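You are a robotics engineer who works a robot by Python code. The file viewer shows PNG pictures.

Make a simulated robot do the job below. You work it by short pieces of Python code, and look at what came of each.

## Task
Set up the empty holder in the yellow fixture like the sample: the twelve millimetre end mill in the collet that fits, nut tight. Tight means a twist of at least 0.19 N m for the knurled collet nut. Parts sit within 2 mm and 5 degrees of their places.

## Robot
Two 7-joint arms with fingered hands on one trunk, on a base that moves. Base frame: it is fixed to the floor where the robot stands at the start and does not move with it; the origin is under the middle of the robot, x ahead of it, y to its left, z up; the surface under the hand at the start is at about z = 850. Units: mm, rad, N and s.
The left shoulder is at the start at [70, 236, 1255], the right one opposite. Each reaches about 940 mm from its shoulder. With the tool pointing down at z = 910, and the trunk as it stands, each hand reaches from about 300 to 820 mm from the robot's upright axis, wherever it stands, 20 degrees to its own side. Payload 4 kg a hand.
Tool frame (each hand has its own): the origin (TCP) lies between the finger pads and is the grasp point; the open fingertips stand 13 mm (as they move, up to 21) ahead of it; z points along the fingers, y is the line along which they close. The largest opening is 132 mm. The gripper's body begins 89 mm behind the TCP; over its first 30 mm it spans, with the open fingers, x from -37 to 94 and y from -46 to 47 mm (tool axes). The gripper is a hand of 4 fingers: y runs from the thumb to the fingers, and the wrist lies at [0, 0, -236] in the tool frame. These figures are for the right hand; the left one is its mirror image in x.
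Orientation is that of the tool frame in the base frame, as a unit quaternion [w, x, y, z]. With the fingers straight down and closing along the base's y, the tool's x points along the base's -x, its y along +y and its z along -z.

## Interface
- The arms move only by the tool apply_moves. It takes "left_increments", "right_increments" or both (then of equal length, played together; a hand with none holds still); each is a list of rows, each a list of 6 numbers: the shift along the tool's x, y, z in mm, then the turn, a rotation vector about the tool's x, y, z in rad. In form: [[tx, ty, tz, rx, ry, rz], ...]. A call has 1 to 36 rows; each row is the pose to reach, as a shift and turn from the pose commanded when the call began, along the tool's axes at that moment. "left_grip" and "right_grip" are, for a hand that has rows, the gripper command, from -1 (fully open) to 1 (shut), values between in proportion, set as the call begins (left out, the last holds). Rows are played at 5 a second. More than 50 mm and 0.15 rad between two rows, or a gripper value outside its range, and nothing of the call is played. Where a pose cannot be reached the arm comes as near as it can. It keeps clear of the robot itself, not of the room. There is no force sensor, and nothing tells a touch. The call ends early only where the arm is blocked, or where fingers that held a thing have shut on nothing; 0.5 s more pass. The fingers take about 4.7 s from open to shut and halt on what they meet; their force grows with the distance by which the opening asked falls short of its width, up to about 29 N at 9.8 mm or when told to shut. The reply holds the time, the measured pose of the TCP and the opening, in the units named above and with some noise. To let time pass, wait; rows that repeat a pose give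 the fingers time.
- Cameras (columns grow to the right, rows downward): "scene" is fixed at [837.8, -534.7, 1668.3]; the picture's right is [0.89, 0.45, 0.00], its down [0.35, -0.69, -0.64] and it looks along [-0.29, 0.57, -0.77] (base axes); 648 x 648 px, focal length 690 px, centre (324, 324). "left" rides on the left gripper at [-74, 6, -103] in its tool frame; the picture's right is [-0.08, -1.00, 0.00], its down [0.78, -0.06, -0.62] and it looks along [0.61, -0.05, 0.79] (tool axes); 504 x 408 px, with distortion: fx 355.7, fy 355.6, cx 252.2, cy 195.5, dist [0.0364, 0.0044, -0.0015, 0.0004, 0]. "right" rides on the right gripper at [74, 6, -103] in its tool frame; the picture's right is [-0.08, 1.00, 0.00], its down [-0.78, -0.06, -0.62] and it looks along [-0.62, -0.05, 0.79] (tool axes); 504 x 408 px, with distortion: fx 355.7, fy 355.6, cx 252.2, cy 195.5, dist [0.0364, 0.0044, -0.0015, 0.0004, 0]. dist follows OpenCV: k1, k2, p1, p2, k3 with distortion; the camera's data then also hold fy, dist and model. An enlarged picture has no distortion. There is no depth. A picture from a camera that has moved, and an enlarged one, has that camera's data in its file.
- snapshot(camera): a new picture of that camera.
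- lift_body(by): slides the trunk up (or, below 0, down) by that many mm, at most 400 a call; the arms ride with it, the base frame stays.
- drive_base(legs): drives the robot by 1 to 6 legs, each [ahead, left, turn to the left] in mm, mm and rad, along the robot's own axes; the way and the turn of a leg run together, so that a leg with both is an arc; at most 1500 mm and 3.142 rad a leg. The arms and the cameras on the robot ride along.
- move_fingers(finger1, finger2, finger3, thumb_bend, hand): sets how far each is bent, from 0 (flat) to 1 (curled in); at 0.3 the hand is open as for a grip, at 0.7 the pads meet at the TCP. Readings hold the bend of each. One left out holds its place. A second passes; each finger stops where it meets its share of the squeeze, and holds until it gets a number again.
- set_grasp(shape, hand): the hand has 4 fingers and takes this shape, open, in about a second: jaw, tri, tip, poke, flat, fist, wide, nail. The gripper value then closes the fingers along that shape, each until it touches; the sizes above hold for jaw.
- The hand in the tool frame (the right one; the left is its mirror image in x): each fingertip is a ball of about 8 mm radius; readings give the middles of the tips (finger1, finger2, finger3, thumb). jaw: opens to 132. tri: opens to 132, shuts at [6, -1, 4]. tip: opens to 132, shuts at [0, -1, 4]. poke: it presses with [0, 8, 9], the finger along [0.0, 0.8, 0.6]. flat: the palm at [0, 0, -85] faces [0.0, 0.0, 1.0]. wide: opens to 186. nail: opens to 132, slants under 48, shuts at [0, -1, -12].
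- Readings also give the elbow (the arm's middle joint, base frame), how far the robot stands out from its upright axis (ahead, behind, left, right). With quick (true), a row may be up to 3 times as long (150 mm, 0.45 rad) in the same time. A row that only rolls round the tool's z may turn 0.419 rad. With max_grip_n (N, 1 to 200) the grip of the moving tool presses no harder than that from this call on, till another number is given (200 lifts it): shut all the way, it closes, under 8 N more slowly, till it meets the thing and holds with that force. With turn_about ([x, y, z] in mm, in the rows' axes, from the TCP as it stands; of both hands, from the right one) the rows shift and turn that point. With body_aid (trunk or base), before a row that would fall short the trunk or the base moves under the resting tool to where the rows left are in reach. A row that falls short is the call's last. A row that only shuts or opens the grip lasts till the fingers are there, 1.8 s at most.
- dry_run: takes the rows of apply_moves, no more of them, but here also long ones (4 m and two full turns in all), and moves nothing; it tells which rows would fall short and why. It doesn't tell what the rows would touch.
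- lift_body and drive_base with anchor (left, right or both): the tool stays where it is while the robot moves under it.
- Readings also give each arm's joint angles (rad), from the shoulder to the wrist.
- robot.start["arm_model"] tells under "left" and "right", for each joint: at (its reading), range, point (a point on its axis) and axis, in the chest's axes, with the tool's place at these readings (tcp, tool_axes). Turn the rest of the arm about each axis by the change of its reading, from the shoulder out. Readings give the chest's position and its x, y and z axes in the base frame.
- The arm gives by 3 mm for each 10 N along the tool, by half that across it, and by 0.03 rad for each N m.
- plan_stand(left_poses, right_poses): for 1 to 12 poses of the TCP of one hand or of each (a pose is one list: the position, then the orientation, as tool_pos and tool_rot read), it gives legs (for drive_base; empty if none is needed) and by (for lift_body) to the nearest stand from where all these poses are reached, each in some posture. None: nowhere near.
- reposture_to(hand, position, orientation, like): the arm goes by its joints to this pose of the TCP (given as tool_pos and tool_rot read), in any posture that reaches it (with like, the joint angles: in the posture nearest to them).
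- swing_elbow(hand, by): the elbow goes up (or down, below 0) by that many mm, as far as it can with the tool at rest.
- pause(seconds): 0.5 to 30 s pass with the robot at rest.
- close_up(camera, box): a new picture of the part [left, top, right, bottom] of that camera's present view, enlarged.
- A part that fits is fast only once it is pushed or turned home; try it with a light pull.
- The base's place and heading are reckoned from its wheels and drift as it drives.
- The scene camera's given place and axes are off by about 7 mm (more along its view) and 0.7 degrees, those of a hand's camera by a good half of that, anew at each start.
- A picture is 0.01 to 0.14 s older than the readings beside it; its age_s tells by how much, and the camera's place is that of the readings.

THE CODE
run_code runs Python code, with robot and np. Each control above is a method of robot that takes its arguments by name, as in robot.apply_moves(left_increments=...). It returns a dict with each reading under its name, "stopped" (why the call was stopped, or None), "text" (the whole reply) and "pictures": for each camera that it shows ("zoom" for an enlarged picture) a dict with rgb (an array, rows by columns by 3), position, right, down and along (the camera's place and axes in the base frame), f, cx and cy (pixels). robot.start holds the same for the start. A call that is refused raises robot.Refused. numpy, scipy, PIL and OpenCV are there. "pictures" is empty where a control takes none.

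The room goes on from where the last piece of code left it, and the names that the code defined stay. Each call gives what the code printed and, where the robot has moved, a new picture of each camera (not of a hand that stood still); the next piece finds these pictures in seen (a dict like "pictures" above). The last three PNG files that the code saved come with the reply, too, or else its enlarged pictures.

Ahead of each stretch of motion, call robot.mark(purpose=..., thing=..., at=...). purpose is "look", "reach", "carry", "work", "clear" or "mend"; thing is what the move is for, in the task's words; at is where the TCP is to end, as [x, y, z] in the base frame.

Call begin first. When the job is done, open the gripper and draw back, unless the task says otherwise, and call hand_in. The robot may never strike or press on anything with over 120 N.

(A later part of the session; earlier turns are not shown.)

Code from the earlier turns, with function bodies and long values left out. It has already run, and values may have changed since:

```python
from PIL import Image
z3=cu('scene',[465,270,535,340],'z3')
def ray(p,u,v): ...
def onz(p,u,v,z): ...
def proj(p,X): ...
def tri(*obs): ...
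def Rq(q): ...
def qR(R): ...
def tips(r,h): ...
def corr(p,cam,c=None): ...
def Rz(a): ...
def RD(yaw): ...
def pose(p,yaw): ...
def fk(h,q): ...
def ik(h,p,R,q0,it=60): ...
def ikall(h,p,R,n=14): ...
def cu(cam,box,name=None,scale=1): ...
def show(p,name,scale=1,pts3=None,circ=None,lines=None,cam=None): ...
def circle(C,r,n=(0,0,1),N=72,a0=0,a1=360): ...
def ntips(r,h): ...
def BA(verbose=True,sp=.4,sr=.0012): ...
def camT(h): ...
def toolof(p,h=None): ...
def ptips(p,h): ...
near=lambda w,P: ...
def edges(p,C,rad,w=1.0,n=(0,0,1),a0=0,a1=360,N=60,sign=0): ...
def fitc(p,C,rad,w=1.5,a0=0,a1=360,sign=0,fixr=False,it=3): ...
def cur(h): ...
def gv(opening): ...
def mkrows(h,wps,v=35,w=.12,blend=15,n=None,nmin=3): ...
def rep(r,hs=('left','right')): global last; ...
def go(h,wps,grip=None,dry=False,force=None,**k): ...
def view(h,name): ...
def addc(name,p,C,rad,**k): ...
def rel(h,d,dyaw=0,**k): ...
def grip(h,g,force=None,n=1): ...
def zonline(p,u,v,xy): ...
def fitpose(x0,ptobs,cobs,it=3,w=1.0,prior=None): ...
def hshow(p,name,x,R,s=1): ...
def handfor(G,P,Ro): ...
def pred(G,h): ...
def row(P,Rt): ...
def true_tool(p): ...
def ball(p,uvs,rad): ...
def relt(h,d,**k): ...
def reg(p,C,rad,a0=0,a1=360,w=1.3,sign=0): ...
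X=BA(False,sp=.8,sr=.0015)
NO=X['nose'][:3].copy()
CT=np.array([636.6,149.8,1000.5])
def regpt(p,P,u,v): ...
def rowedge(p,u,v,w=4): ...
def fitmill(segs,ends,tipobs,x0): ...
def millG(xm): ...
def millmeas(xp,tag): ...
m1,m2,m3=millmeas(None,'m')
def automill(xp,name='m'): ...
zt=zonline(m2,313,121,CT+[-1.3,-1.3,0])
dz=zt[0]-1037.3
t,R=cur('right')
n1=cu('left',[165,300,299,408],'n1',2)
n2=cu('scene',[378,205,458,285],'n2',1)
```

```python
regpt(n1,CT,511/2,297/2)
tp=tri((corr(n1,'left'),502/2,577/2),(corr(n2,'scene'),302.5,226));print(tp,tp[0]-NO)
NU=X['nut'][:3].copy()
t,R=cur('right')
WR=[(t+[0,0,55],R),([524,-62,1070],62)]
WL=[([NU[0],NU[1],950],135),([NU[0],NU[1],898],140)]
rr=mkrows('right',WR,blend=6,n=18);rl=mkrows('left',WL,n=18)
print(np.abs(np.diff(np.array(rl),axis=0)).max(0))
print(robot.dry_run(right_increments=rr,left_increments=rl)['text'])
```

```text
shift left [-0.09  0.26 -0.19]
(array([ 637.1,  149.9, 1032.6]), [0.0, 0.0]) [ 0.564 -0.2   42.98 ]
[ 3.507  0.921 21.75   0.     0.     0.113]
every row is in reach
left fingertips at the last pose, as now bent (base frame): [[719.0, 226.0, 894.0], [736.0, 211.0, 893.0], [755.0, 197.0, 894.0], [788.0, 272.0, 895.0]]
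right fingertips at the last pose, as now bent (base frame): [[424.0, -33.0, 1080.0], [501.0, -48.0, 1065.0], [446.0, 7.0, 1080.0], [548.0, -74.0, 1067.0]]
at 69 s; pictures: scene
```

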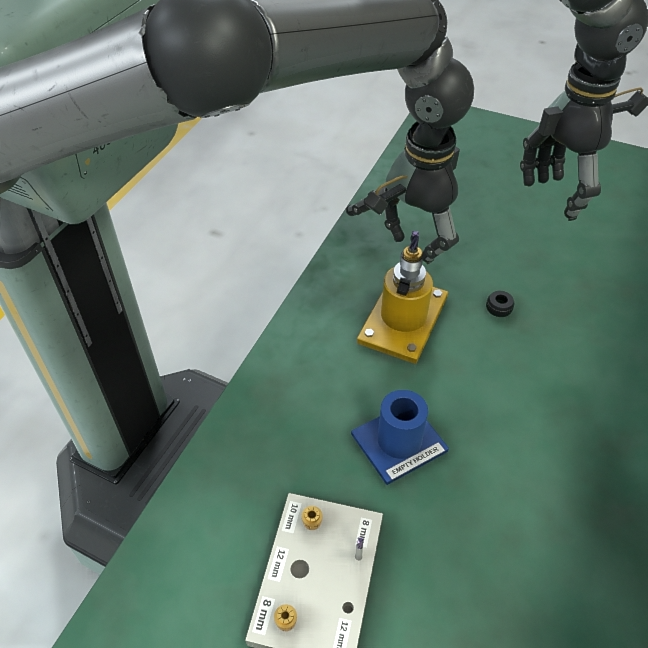

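```python
robot.mark(purpose="reach",thing="the knurled collet nut",at=[763,242,865])
r=robot.set_grasp(shape='tip',hand='left');rep(r,('left',))
WL=[([NU[0]+4,NU[1]+4,975],168),([NU[0],NU[1],897],172)]
rr=mkrows('right',WR,blend=6,n=14);rl=mkrows('left',WL,n=22,blend=10);rr=rr+[rr[-1]]*8
print(np.abs(np.diff(np.array(rl),axis=0)).max(0))
d=robot.dry_run(right_increments=rr,left_increments=rl)['text'];print(d)
if 'every row' in d:
    r=robot.apply_moves(right_increments=rr,left_increments=rl,left_grip=gv(58));rep(r)
    view('left','L6')
    o1=cu('left',[130,60,380,262]);o1['view']='L6';show(o1,'o1',2,None,[(NU,9.94),(NU,18.2)])
```

```text
t 70.1 stopped None
left [791.3, 285.9, 1060.2] yaw 42.09 z [ 0.007 -0.008 -1.   ] open 131.3 q [2.154, 0.403, -2.346, 1.278, -1.216, 0.653, -1.62] 
  tips [[-23.0, 96.6, -8.4], [0.0, 73.3, 4.4], [23.7, 96.0, -7.2], [-0.4, -73.9, 4.0]] [0.08, 0.3, 0.08, 0.31]
chest [152.6, 30.3, 1253.9] [147.0, 29.3, -0.004]
[ 2.582  0.745 34.469  0.     0.001  0.123]
every row is in reach
left fingertips at the last pose, as now bent (base frame): [[726.0, 149.0, 906.0], [752.0, 169.0, 893.0], [771.0, 143.0, 905.0], [773.0, 314.0, 895.0]]
right fingertips at the last pose, as now bent (base frame): [[422.0, -32.0, 1083.0], [501.0, -48.0, 1065.0], [444.0, 8.0, 1082.0], [548.0, -74.0, 1067.0]]
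t 75.7 stopped None
left [761.2, 241.7, 897.9] yaw 171.62 z [-0.004  0.    -1.   ] open 58.1 q [1.787, 0.468, -2.108, 1.377, -1.173, 0.271, 0.766] 
  tips [[-23.3, 101.2, -10.7], [0.4, 36.5, 5.4], [23.5, 103.0, -12.7], [0.0, -38.5, 2.7]] [0.02, 0.53, 0.01, 0.52]
right [523.5, -60.5, 1070.9] yaw 62.01 z [ 0.  0. -1.] open 37.4 q [2.222, 0.49, -1.815, 2.29, -1.241, 0.471, 0.723] 
  tips [[23.6, 102.9, -12.2], [0.6, 25.9, 4.4], [-22.9, 102.0, -12.3], [0.4, -27.7, 2.5]] [0.01, 0.59, 0.01, 0.59]
chest [153.0, 30.1, 1255.9] [147.0, 29.3, -0.004]
L6 [761.318 241.467 897.72 ] yaw 171.48 [-0.005  0.001 -1.   ]
at 76 s; pictures: scene, right, left, o1.png
```

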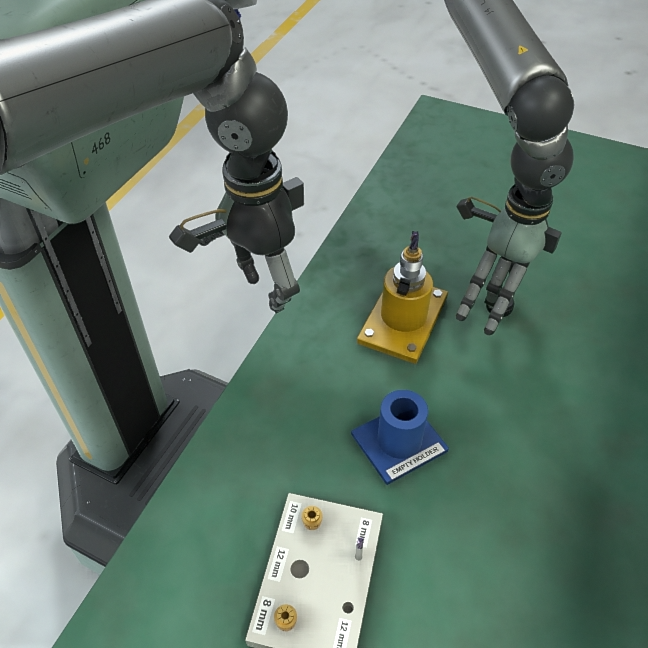

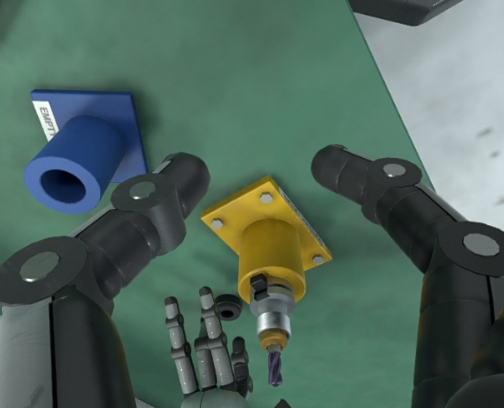

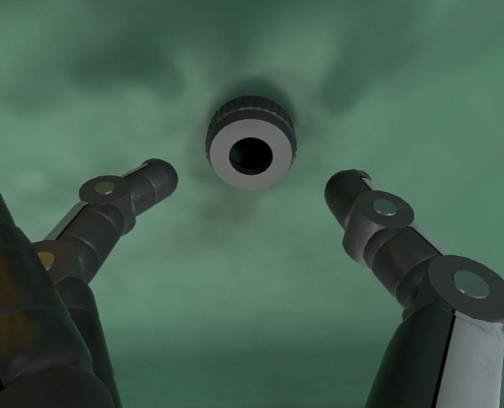

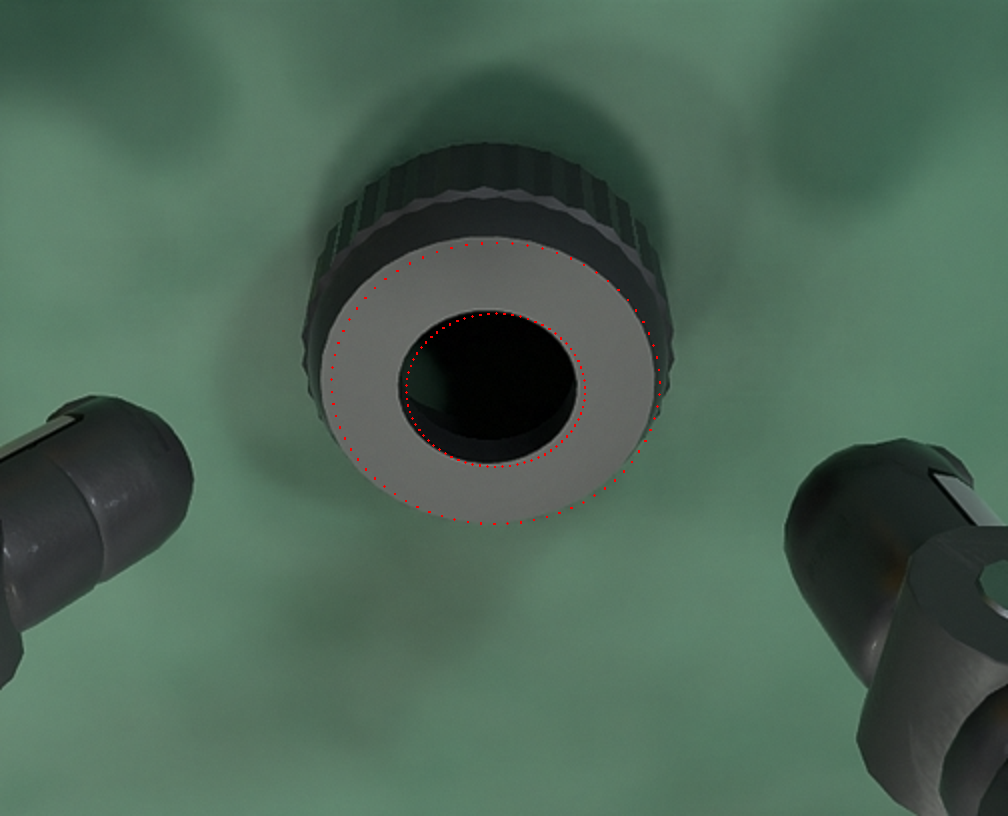

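```python
p=cu('right',[245,170,365,267]);Image.fromarray(p['rgb']).rotate(180+55,Image.BICUBIC,expand=True).resize((1100,1100),Image.BICUBIC).save('lab.png')
t,R=toolof(o1)
for z in (868.5,869.45,870.5):
    C_,r_,uv,st=fitc(o1,onz(corr(o1,'left'),244,192.5,z),9.94,w=1.2,sign=1);print(C_,r_,st,(C_-t)@R)
print(ball(o1,np.array([(125,399),(165,420),(187,450),(193,480),(185,512),(160,548)])/2,7.9))
print(ball(o1,np.array([(905,438),(860,446),(820,465),(793,500),(784,535),(792,580)])/2,10))
```

```text
[763.173 241.09  868.5  ] 9.956116073603372 (60, 0.028) [ 2.041  0.103 29.21 ]
[762.583 241.136 869.45 ] 9.889225175685045 (60, 0.032) [ 1.446  0.145 28.263]
[761.938 241.196 870.5  ] 9.810979939121939 (60, 0.031) [ 0.794  0.181 27.216]
(array([36.99,  5.21,  8.11]), array([-0. , -0. ,  0.1,  0. , -0.2,  0.1,  0.1]))
(array([-39.26,   2.49,  10.11]), array([ 0.1, -0.2,  0. ,  0.1,  0.1, -0.1,  0. ]))
at 76 s; pictures: lab.png
```

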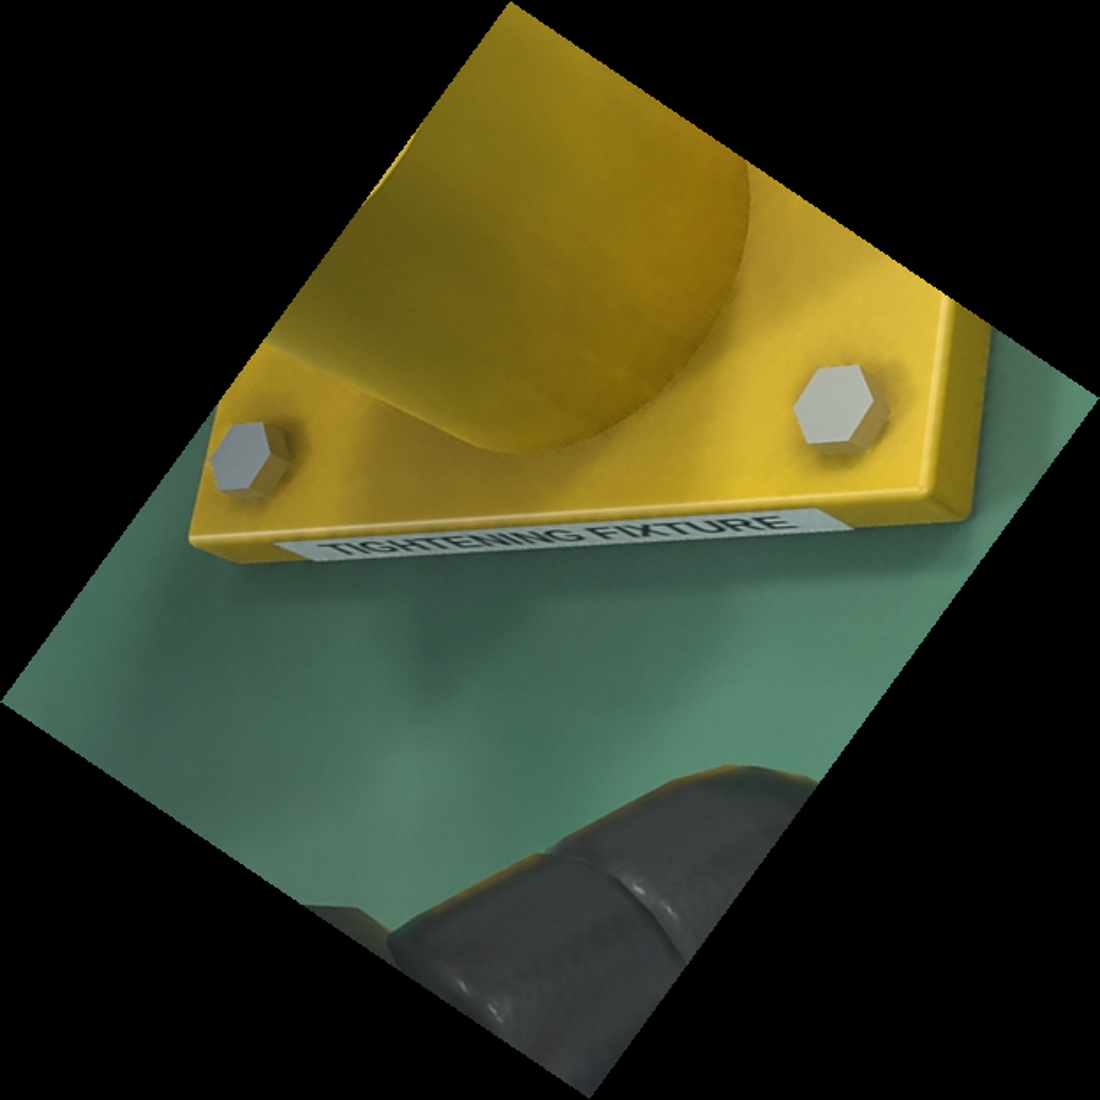

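```python
r=relt('left',[1.7,0.3,32.6],v=14)
o2=cu('left',[130,90,380,292],'o2',2);t,R=toolof(o2)
def nutintool(p,z0):
    t,R=toolof(p);out=[]
    for z in (z0-1,z0+1):
        C_,r_,uv,st=fitc(p,t+R@[0,0,z],9.94,w=3,sign=1,it=4);out.append(np.r_[(C_-t)@R,r_])
    s=(9.93-out[0][3])/(out[1][3]-out[0][3]);print(out,st);return out[0]+s*(out[1]-out[0])
print(nutintool(o2,-4))
```

```text
t 77.1 stopped None
left [763.4, 241.0, 865.3] yaw 172.09 z [-0.006  0.    -1.   ] open 58.1 q [1.723, 0.452, -2.117, 1.333, -1.133, 0.243, 0.759] 
  tips [[-23.3, 101.2, -10.7], [0.4, 36.5, 5.4], [23.5, 103.0, -12.7], [0.0, -38.5, 2.7]] [0.02, 0.53, 0.01, 0.52]
chest [152.9, 30.0, 1255.9] [147.0, 29.3, -0.004]
[array([-0.362,  1.169, -4.998,  9.893]), array([ 1.241,  1.108, -3.006, 10.081])] (60, 0.022)
[-0.046  1.157 -4.605  9.93 ]
at 77 s; pictures: scene, left, o2.png
```

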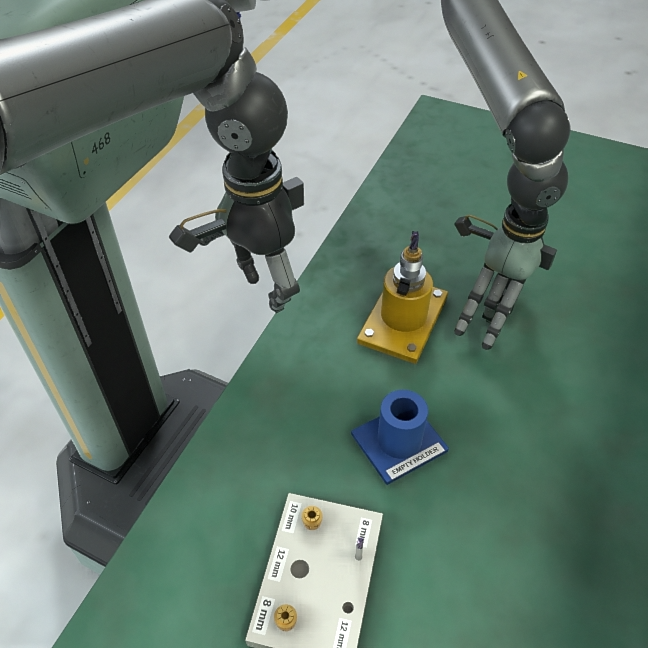

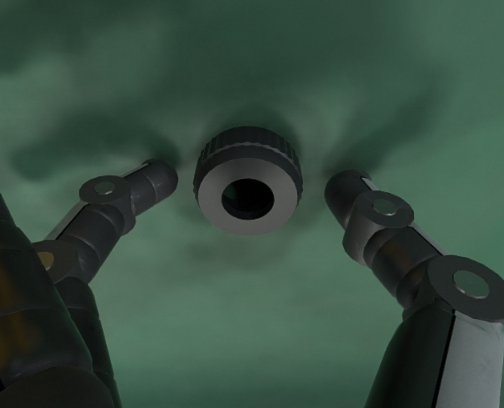

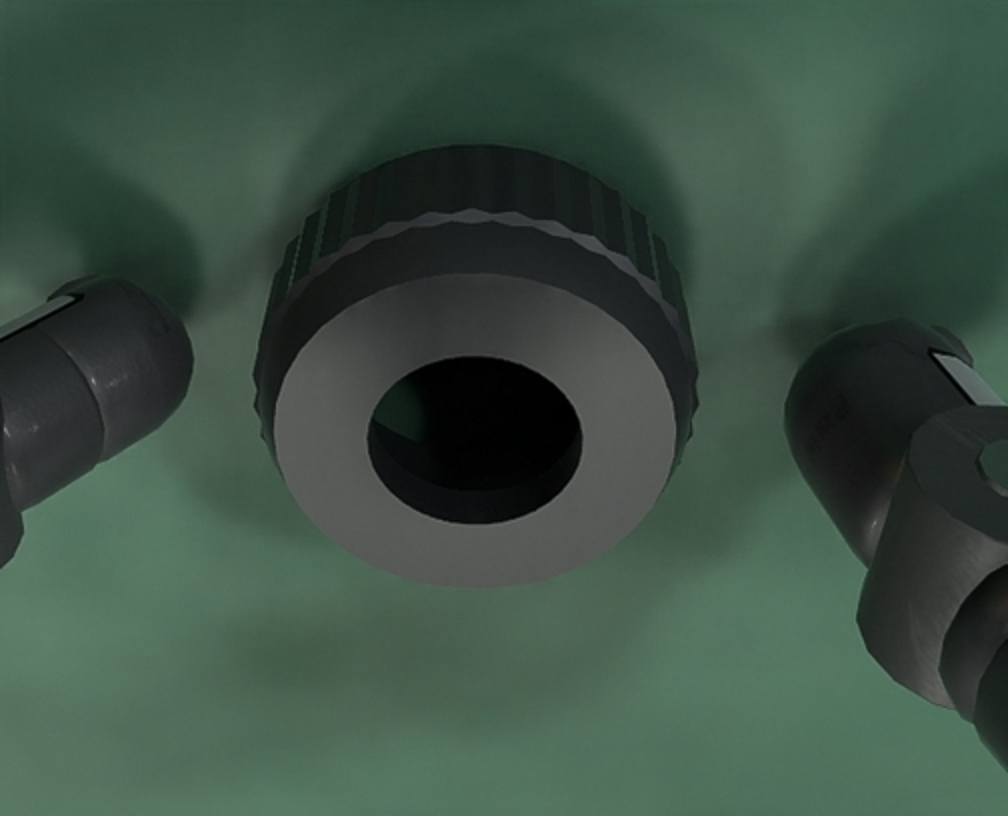

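```python
r=grip('left',1,force=14)
o3=cu('left',[130,90,380,292],'o3',1);nt=nutintool(o3,-4.5);print(nt)
if 35<r['left_opening']<45 and abs(nt[0])<1.5 and nt[2]<-3:
    robot.mark(purpose="carry",thing="the knurled collet nut",at=[637,150,1003])
    t,R=cur('left')
    W=[(t+[0,0,50],R),([750,235,1065],215),([CT[0],CT[1],1075],250),([CT[0],CT[1],1056],250)]
    d=robot.dry_run(left_increments=mkrows('left',W,blend=8))['text'];print(d)
    if 'every row' in d:
        r=go('left',W,blend=8)
        p1=cu('left',[130,90,380,292],'p1',2)
        p2=cu('scene',[378,195,458,275],'p2',1)
        p3=cu('right',[205,300,339,408],'p3',2)
```

```text
t 78.9 stopped None
left [763.6, 240.9, 864.9] yaw 172.09 z [-0.004  0.    -1.   ] open 35.7 q [1.721, 0.452, -2.117, 1.332, -1.133, 0.243, 0.759] 
  tips [[-23.1, 88.9, -0.8], [0.2, 23.4, 5.7], [23.0, 91.6, -2.7], [0.4, -27.9, 3.5]] [0.16, 0.6, 0.12, 0.58]
chest [153.0, 30.1, 1255.9] [147.0, 29.3, -0.004]
[array([-0.668, -0.797, -5.498,  9.895]), array([ 0.942, -0.903, -3.505, 10.09 ])] (60, 0.021)
[-0.378 -0.816 -5.138  9.93 ]
every row is in reach
left fingertips at the last pose, as now bent (base frame): [[711.0, 96.0, 1057.0], [658.0, 140.0, 1051.0], [730.0, 138.0, 1060.0], [610.0, 158.0, 1053.0]]
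t 82.7 stopped None
left [636.1, 149.6, 1055.2] yaw -110.36 z [ 0.002  0.008 -1.   ] open 35.7 q [2.224, 0.45, -2.054, 1.939, -1.206, 0.473, 2.651] 
  tips [[-23.2, 78.5, 4.0], [0.2, 23.4, 5.7], [23.4, 85.7, 0.4], [0.4, -27.9, 3.5]] [0.25, 0.6, 0.18, 0.58]
chest [151.9, 28.7, 1254.8] [147.0, 29.3, -0.004]
at 83 s; pictures: scene, left, p1.png, p2.png, p3.png
```

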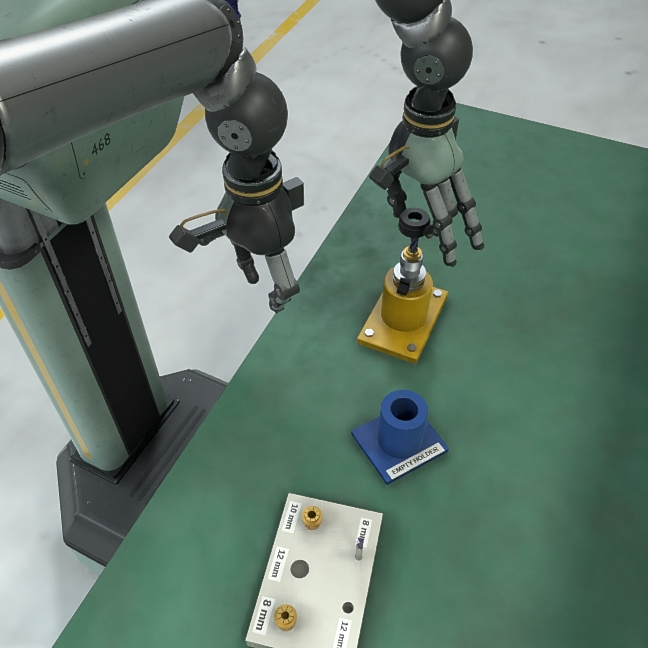

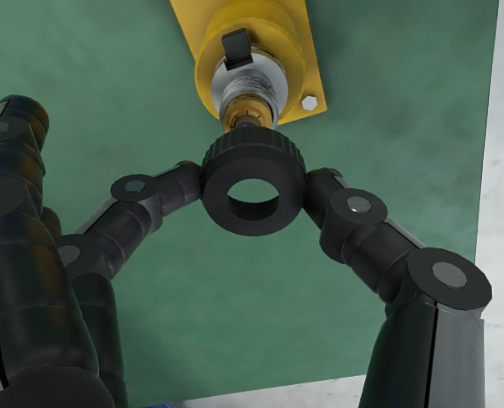

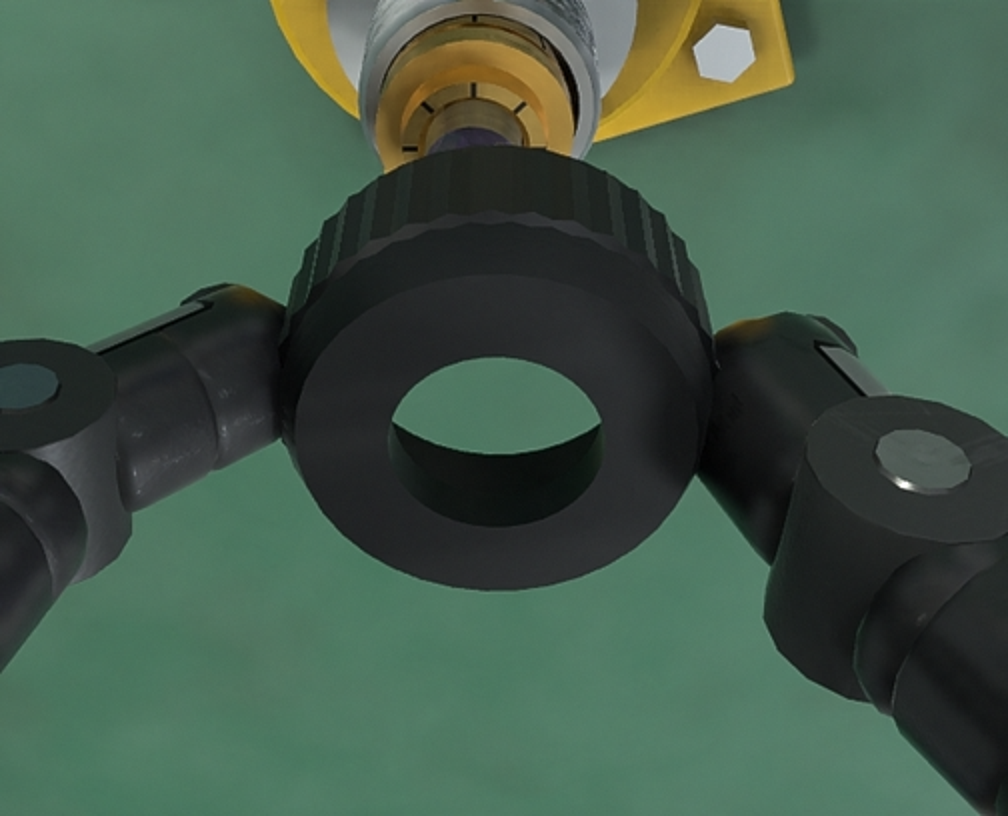

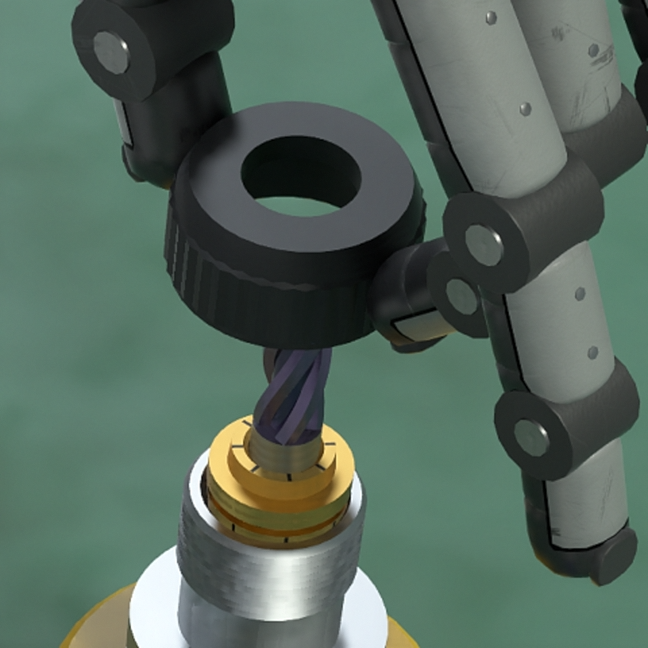

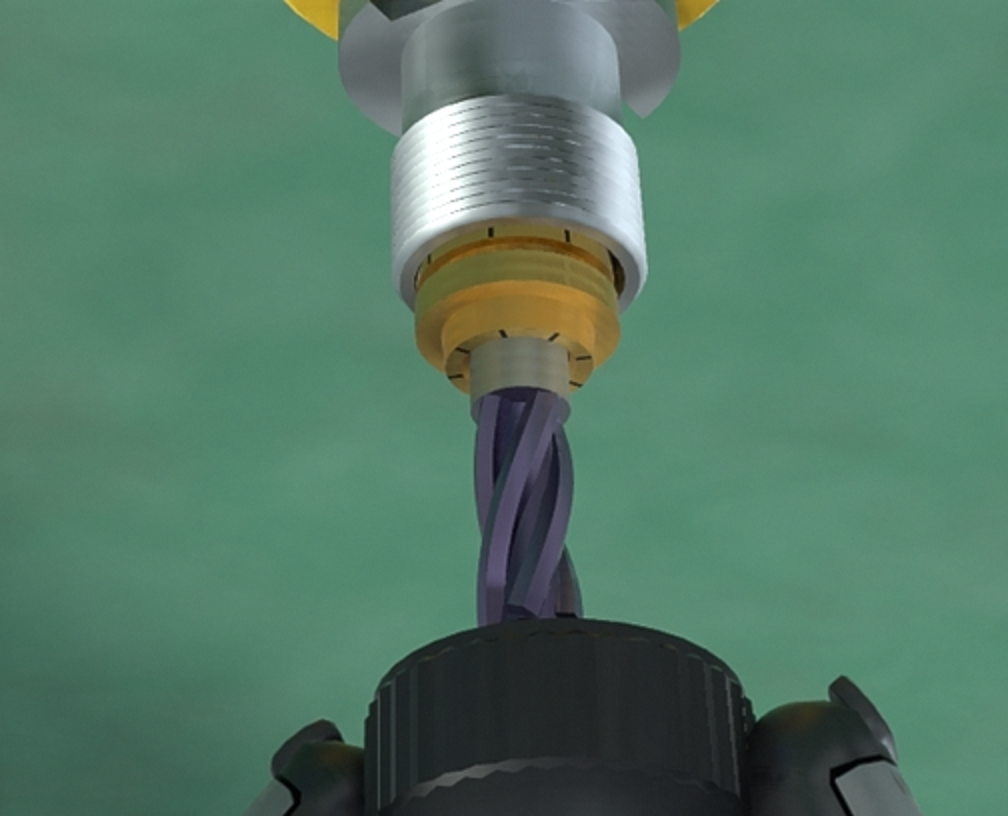

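```python
TH=NO+[0,0,-16.2]
print(fitc(p2,TH,16.1,w=1,a0=-150,a1=0)[:2])
reg(p3,TH,16.1,170,310,w=2)
print('nut in tool',nutintool(p1,-5))
P0=onz(corr(p2,'scene'),301,176,1060.3);print(P0-NO)
for z in (1059,1060,1061,1062):
    A=fitc(p2,onz(corr(p2,'scene'),301,176,z),18.6,w=1,a0=-170,a1=120);B=fitc(p2,A[0]+[0,0,-19],21.2,w=1.5,a0=-150,a1=-40,sign=1,fixr=True);C_=fitc(p3,A[0]+[0,0,-19],21.2,w=3,a0=175,a1=305,sign=1,fixr=True)
    print(z,A[0]-NO,round(A[1],2),B[0]-NO,B[3],C_[0]-NO,C_[3])
q=corr(p3,'right');s=np.cross(NO-q['position'],[0,0,1.]);s/=np.linalg.norm(s)
for u in (365,756):
    o,d=ray(q,u/2,730/2);nn=np.cross(d,[0,0,1.]);nn/=np.linalg.norm(nn);print((o-NO)@nn,s)
A=fitc(z3,NU,18.6,w=1);print(A[:2],[fitc(z3,NU+[0,0,-h],21.2,w=1.2,a0=-160,a1=-10,sign=1)[:2] for h in(19,19.5)])
```

```text
(array([636.567, 149.897, 973.42 ]), np.float64(15.993271850709235))
reg right [1.35 1.11 0.  ] (50, 0.069)
[array([-0.761, -0.8  , -6.005,  9.694]), array([ 0.872, -0.897, -3.992,  9.886])] (49, 0.063)
nut in tool [ 1.25  -0.919 -3.526  9.93 ]
[-2.621 -0.166 70.68 ]
1059 [-3.225  1.356 69.38 ] 18.86 [-2.545  0.995 50.38 ] (52, 0.106) [-0.822  2.337 50.38 ] (45, 0.153)
1060 [-2.887  0.232 70.38 ] 18.83 [-2.195 -0.066 51.38 ] (48, 0.092) [-1.914  0.492 51.38 ] (51, 0.217)
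1061 [-2.528 -0.886 71.38 ] 18.79 [-1.844 -1.118 52.38 ] (51, 0.11) [-2.744 -1.761 52.38 ] (42, 0.17)
1062 [-2.197 -2.014 72.38 ] 18.76 [-1.52  -2.173 53.38 ] (48, 0.108) [-3.768 -3.748 53.38 ] (40, 0.155)
19.36381757450532 [ 0.874 -0.485  0.   ]
-23.591769536744614 [ 0.874 -0.485  0.   ]
(array([763.13 , 241.929, 869.452]), np.float64(18.525567698302527)) [(array([763.206, 240.949, 850.452]), np.float64(20.393632118449666)), (array([763.157, 241.422, 849.952]), np.float64(20.404338787222287))]
at 83 s; pictures: none, as the robot has not moved
```

```python
t,R=cur('left');Rv=RD(250)
r=go('left',[(t+[2.4,0,-12],Rv),(t+[2.4,0,-48],Rv)],v=10,blend=2)
def trio(tag,sb=[378,215,450,287]):
    return cu('left',[130,90,380,292],tag+'1',2),cu('scene',sb,tag+'2',1),cu('right',[215,295,335,392],tag+'3',2)
p1,p2,p3=trio('p')
```

```text
t 84.6 stopped None
left [638.7, 149.5, 1008.0] yaw -109.79 z [-0.005 -0.004 -1.   ] open 35.7 q [2.122, 0.452, -2.079, 1.937, -1.161, 0.374, 2.662] 
  tips [[-23.2, 78.5, 4.0], [0.2, 23.4, 5.7], [23.4, 85.7, 0.4], [0.4, -27.9, 3.5]] [0.25, 0.6, 0.18, 0.58]
chest [152.0, 28.6, 1254.8] [147.0, 29.3, -0.004]
at 85 s; pictures: scene, left, p1.png, p2.png, p3.png
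```

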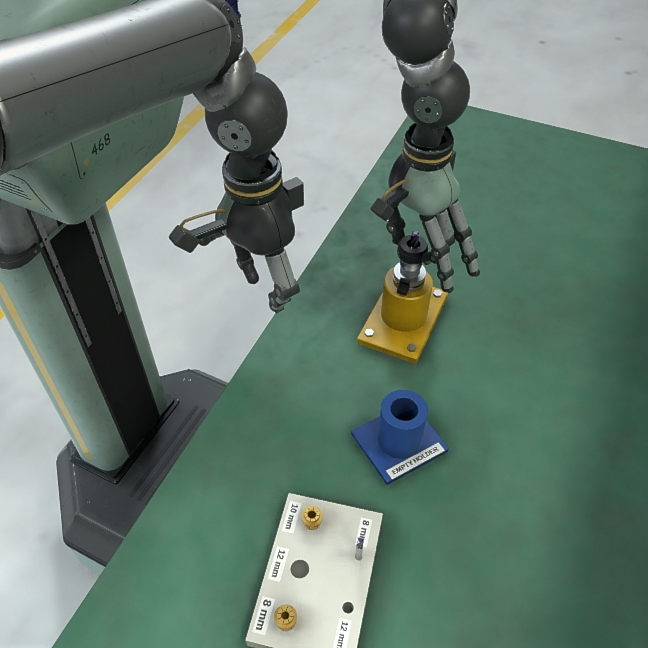

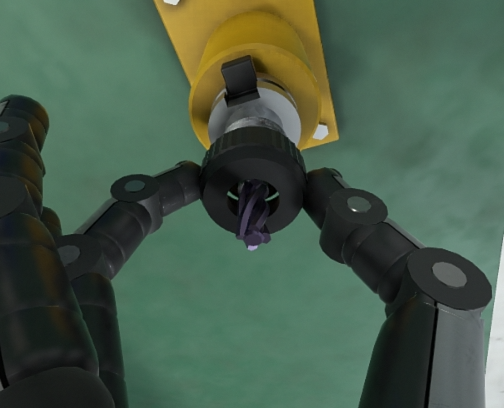

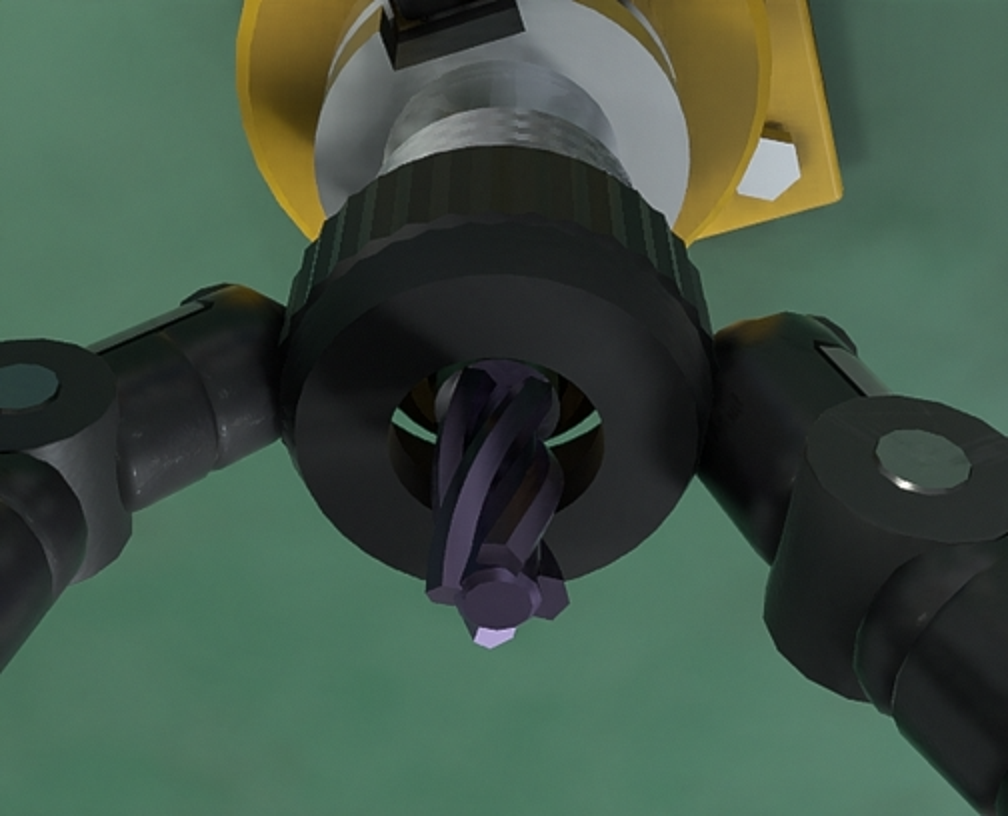

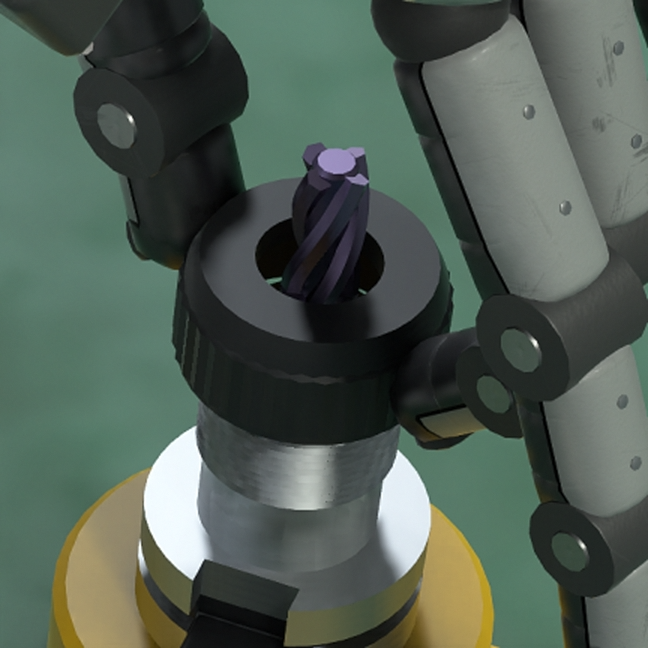

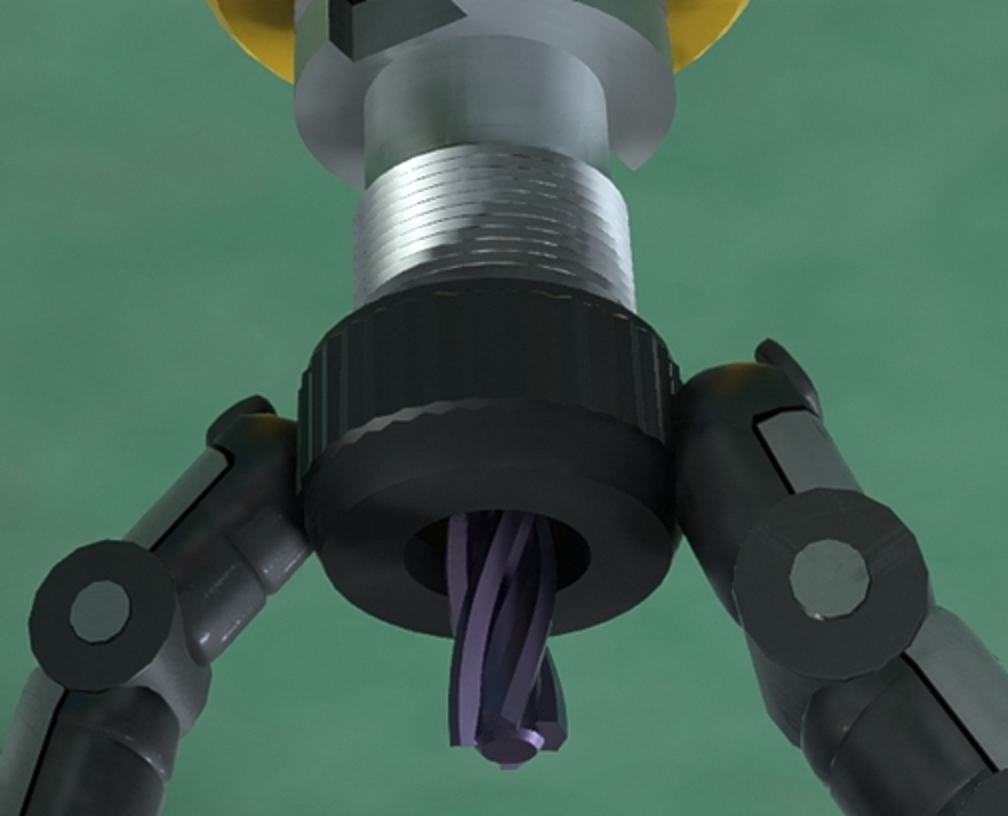

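```python
TIP=np.array([637.1,149.9,1032.6])
print(proj(corr(p2,'scene'),TIP))
regpt(p3,TIP,509/2,750/2);regpt(p1,TIP,498/2,604/2)
for p in (p1,p2,p3): print(p['cam'],'thread',fitc(p,TH,16,w=1,a0=200,a1=310,fixr=True)[0]-TH)
P,e_=tri((corr(p1,'left'),497/2,437/2),(corr(p2,'scene'),320,260),(corr(p3,'right'),497.5/2,555/2));print(P-NO,e_)
x,Rr=fitpose([*P,0,0,0],[],[(p2,0,18.55,-160,-100),(p2,0,18.55,-50,80),(p2,0,9.94,150,250),(p2,0,9.94,-30,50),(p1,0,18.55,10,130),(p1,0,9.94,180,320),(p3,0,18.55,10,110),(p3,0,9.94,120,190),(p3,0,9.94,-60,0),
 (p2,-20,20.4,-140,-50),(p3,-20,20.4,190,290),(p1,-20,20.4,210,290)],w=1,prior=[50,50,50,1,1,1])
print(x[:3]-NO,x[:3]-20*Rr[:,2]-NO)
t,R=toolof(p1);print('tool',t-NO,(x[:3]-t)@R)
```

```text
[[336.094 161.403]]
shift right [-0.88  0.03 -0.91]
shift left [0.96 0.19 0.44]
left thread [-0.013  0.068  0.   ]
scene thread [ 0.05  -0.199  0.   ]
right thread [-0.164 -0.407  0.   ]
[ 0.264 -1.6   23.48 ] [0.4, 0.3, 0.2]
top [ 636.9   148.85 1013.17] axis [ 0.004 -0.004  1.   ] yaw 0.00 med res 0.14 []
[ 0.367 -1.253 23.554] [ 0.279 -1.163  3.554]
tool [ 1.245 -1.136 18.443] [-0.436 -0.804 -5.106]
at 85 s; pictures: none, as the robot has not moved
```

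```python
t,R=cur('left')
r=go('left',[(t+[-0.3,1.1,-1.5],R),(t+[-0.3,1.1,-6],R)],v=2,blend=.5)
def nutmeas(z0,tag='p',w=2.0):
    p2=cu('scene',[378,220,450,292]);p3=cu('right',[215,295,335,392])
    C2=fitc(p3,TH,16,w=2,a0=200,a1=300,fixr=True)[0];p3['position']=p3['position']-(C2-TH)+[0,-.2,0]
    co=[(p2,0,18.55,-160,-100),(p2,0,18.55,-50,80),(p2,0,9.94,150,250),(p2,0,9.94,-30,50),(p3,0,18.55,10,110),(p3,0,9.94,120,190),(p3,0,9.94,-60,0),(p2,-20,20.4,-140,-40),(p3,-20,20.4,190,290)]
    x,Rr=fitpose([*(NO+[0,-.2,z0]),0,0,0],[],co,w=w,it=4,prior=[2,2,50,.05,.05,1]);print('nut-NO',(x[:3]-NO).round(2))
    cs=[(x[:3]+z*Rr[:,2],r_,Rr[:,2]) for z,r_ in[(0,18.55),(0,9.94),(-20,20.4)]]
    show(p2,tag+'2',1,None,cs);show(p3,tag+'3',2,None,cs);return x
x=nutmeas(18.5)
p1=cu('left',[130,90,380,292],'p1',2)
```

```text
t 85.8 stopped None
left [638.0, 150.1, 1003.1] yaw -109.79 z [-0.005 -0.004 -1.   ] open 35.7 q [2.124, 0.447, -2.101, 1.941, -1.136, 0.367, 2.667] 
  tips [[-23.2, 78.5, 4.0], [0.2, 23.4, 5.7], [23.4, 85.7, 0.4], [0.4, -27.9, 3.5]] [0.25, 0.6, 0.18, 0.58]
chest [152.0, 28.6, 1255.2] [147.0, 29.3, -0.004]
top [ 636.55  149.54 1007.56] axis [ 0.003 -0.013  1.   ] yaw -0.00 med res 0.35 []
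nut-NO [ 0.02 -0.56 17.94]
at 86 s; pictures: scene, left, p2.png, p3.png, p1.png
```

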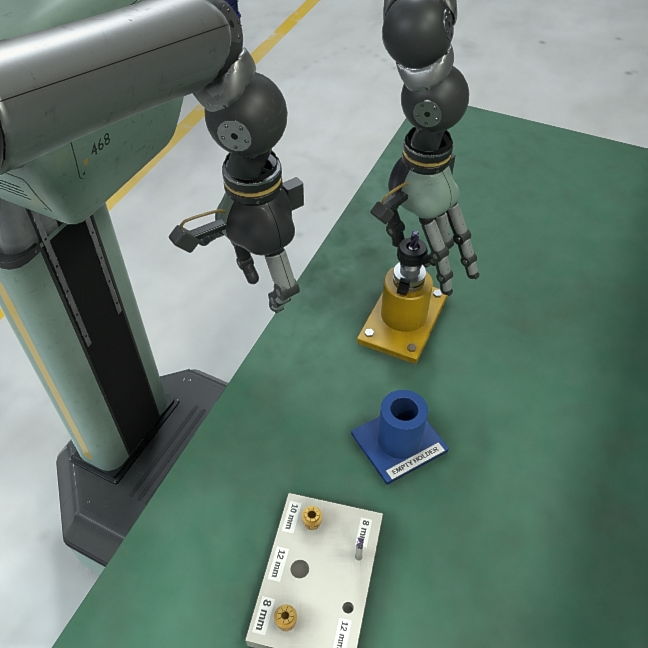

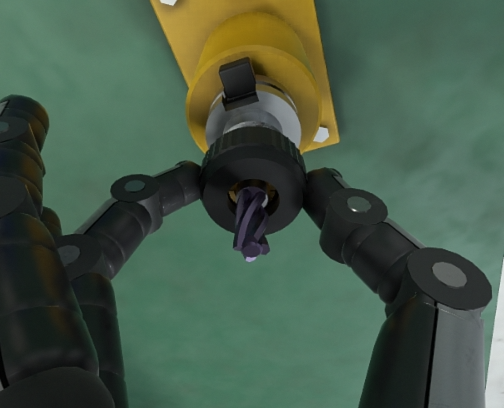

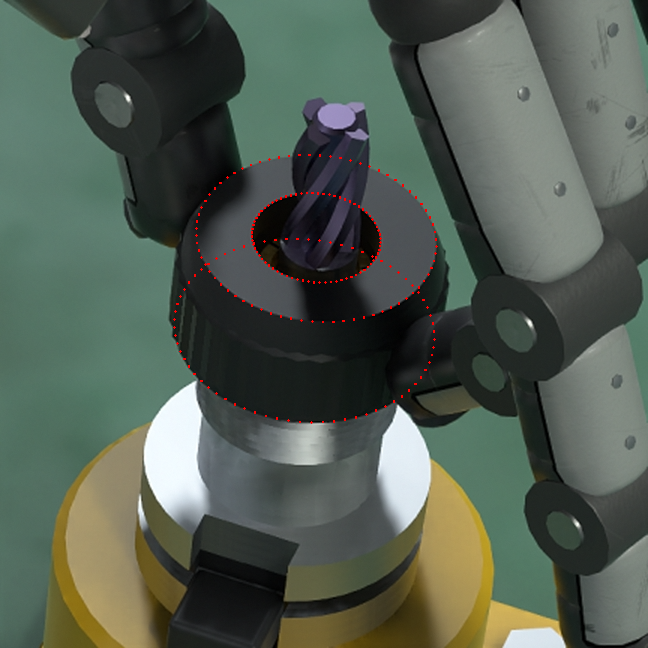

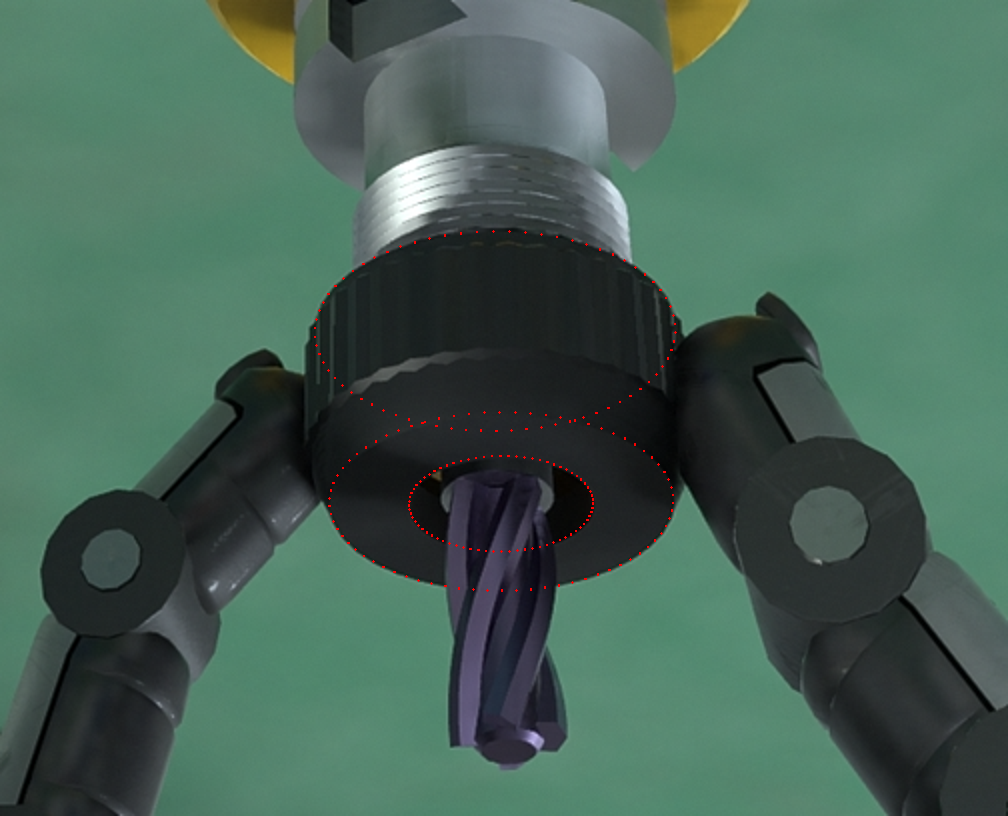

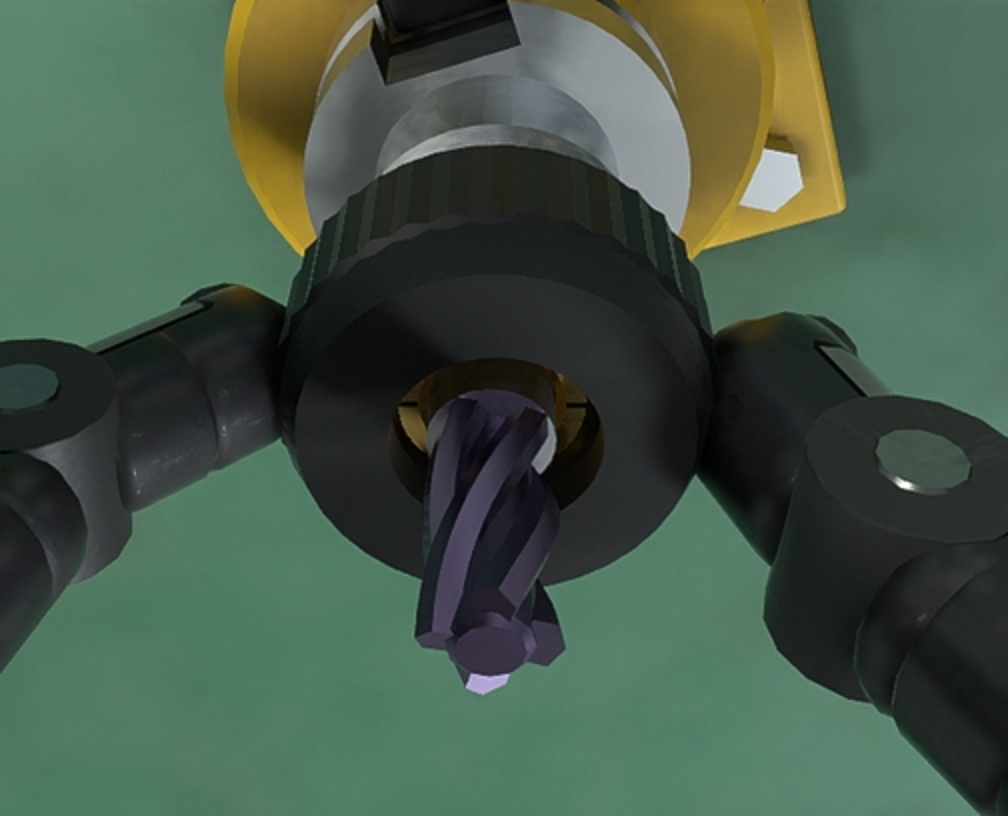

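```python
r=rel('left',[0.1,0.2,-4],v=2)
x=nutmeas(15.3)
p1=cu('left',[130,90,380,292],'p1',2)
```

```text
t 86.9 stopped None
left [637.6, 149.5, 1001.2] yaw -109.79 z [-0.004 -0.005 -1.   ] open 35.7 q [2.119, 0.449, -2.101, 1.941, -1.134, 0.36, 2.667] 
  tips [[-23.2, 78.5, 4.0], [0.2, 23.4, 5.7], [23.4, 85.7, 0.4], [0.4, -27.9, 3.5]] [0.25, 0.6, 0.18, 0.58]
chest [151.4, 28.7, 1255.3] [147.0, 29.4, -0.004]
top [ 636.54  149.91 1006.37] axis [-0.002 -0.004  1.   ] yaw -0.00 med res 0.26 []
nut-NO [ 0.   -0.19 16.75]
at 87 s; pictures: scene, p2.png, p3.png, p1.png
```

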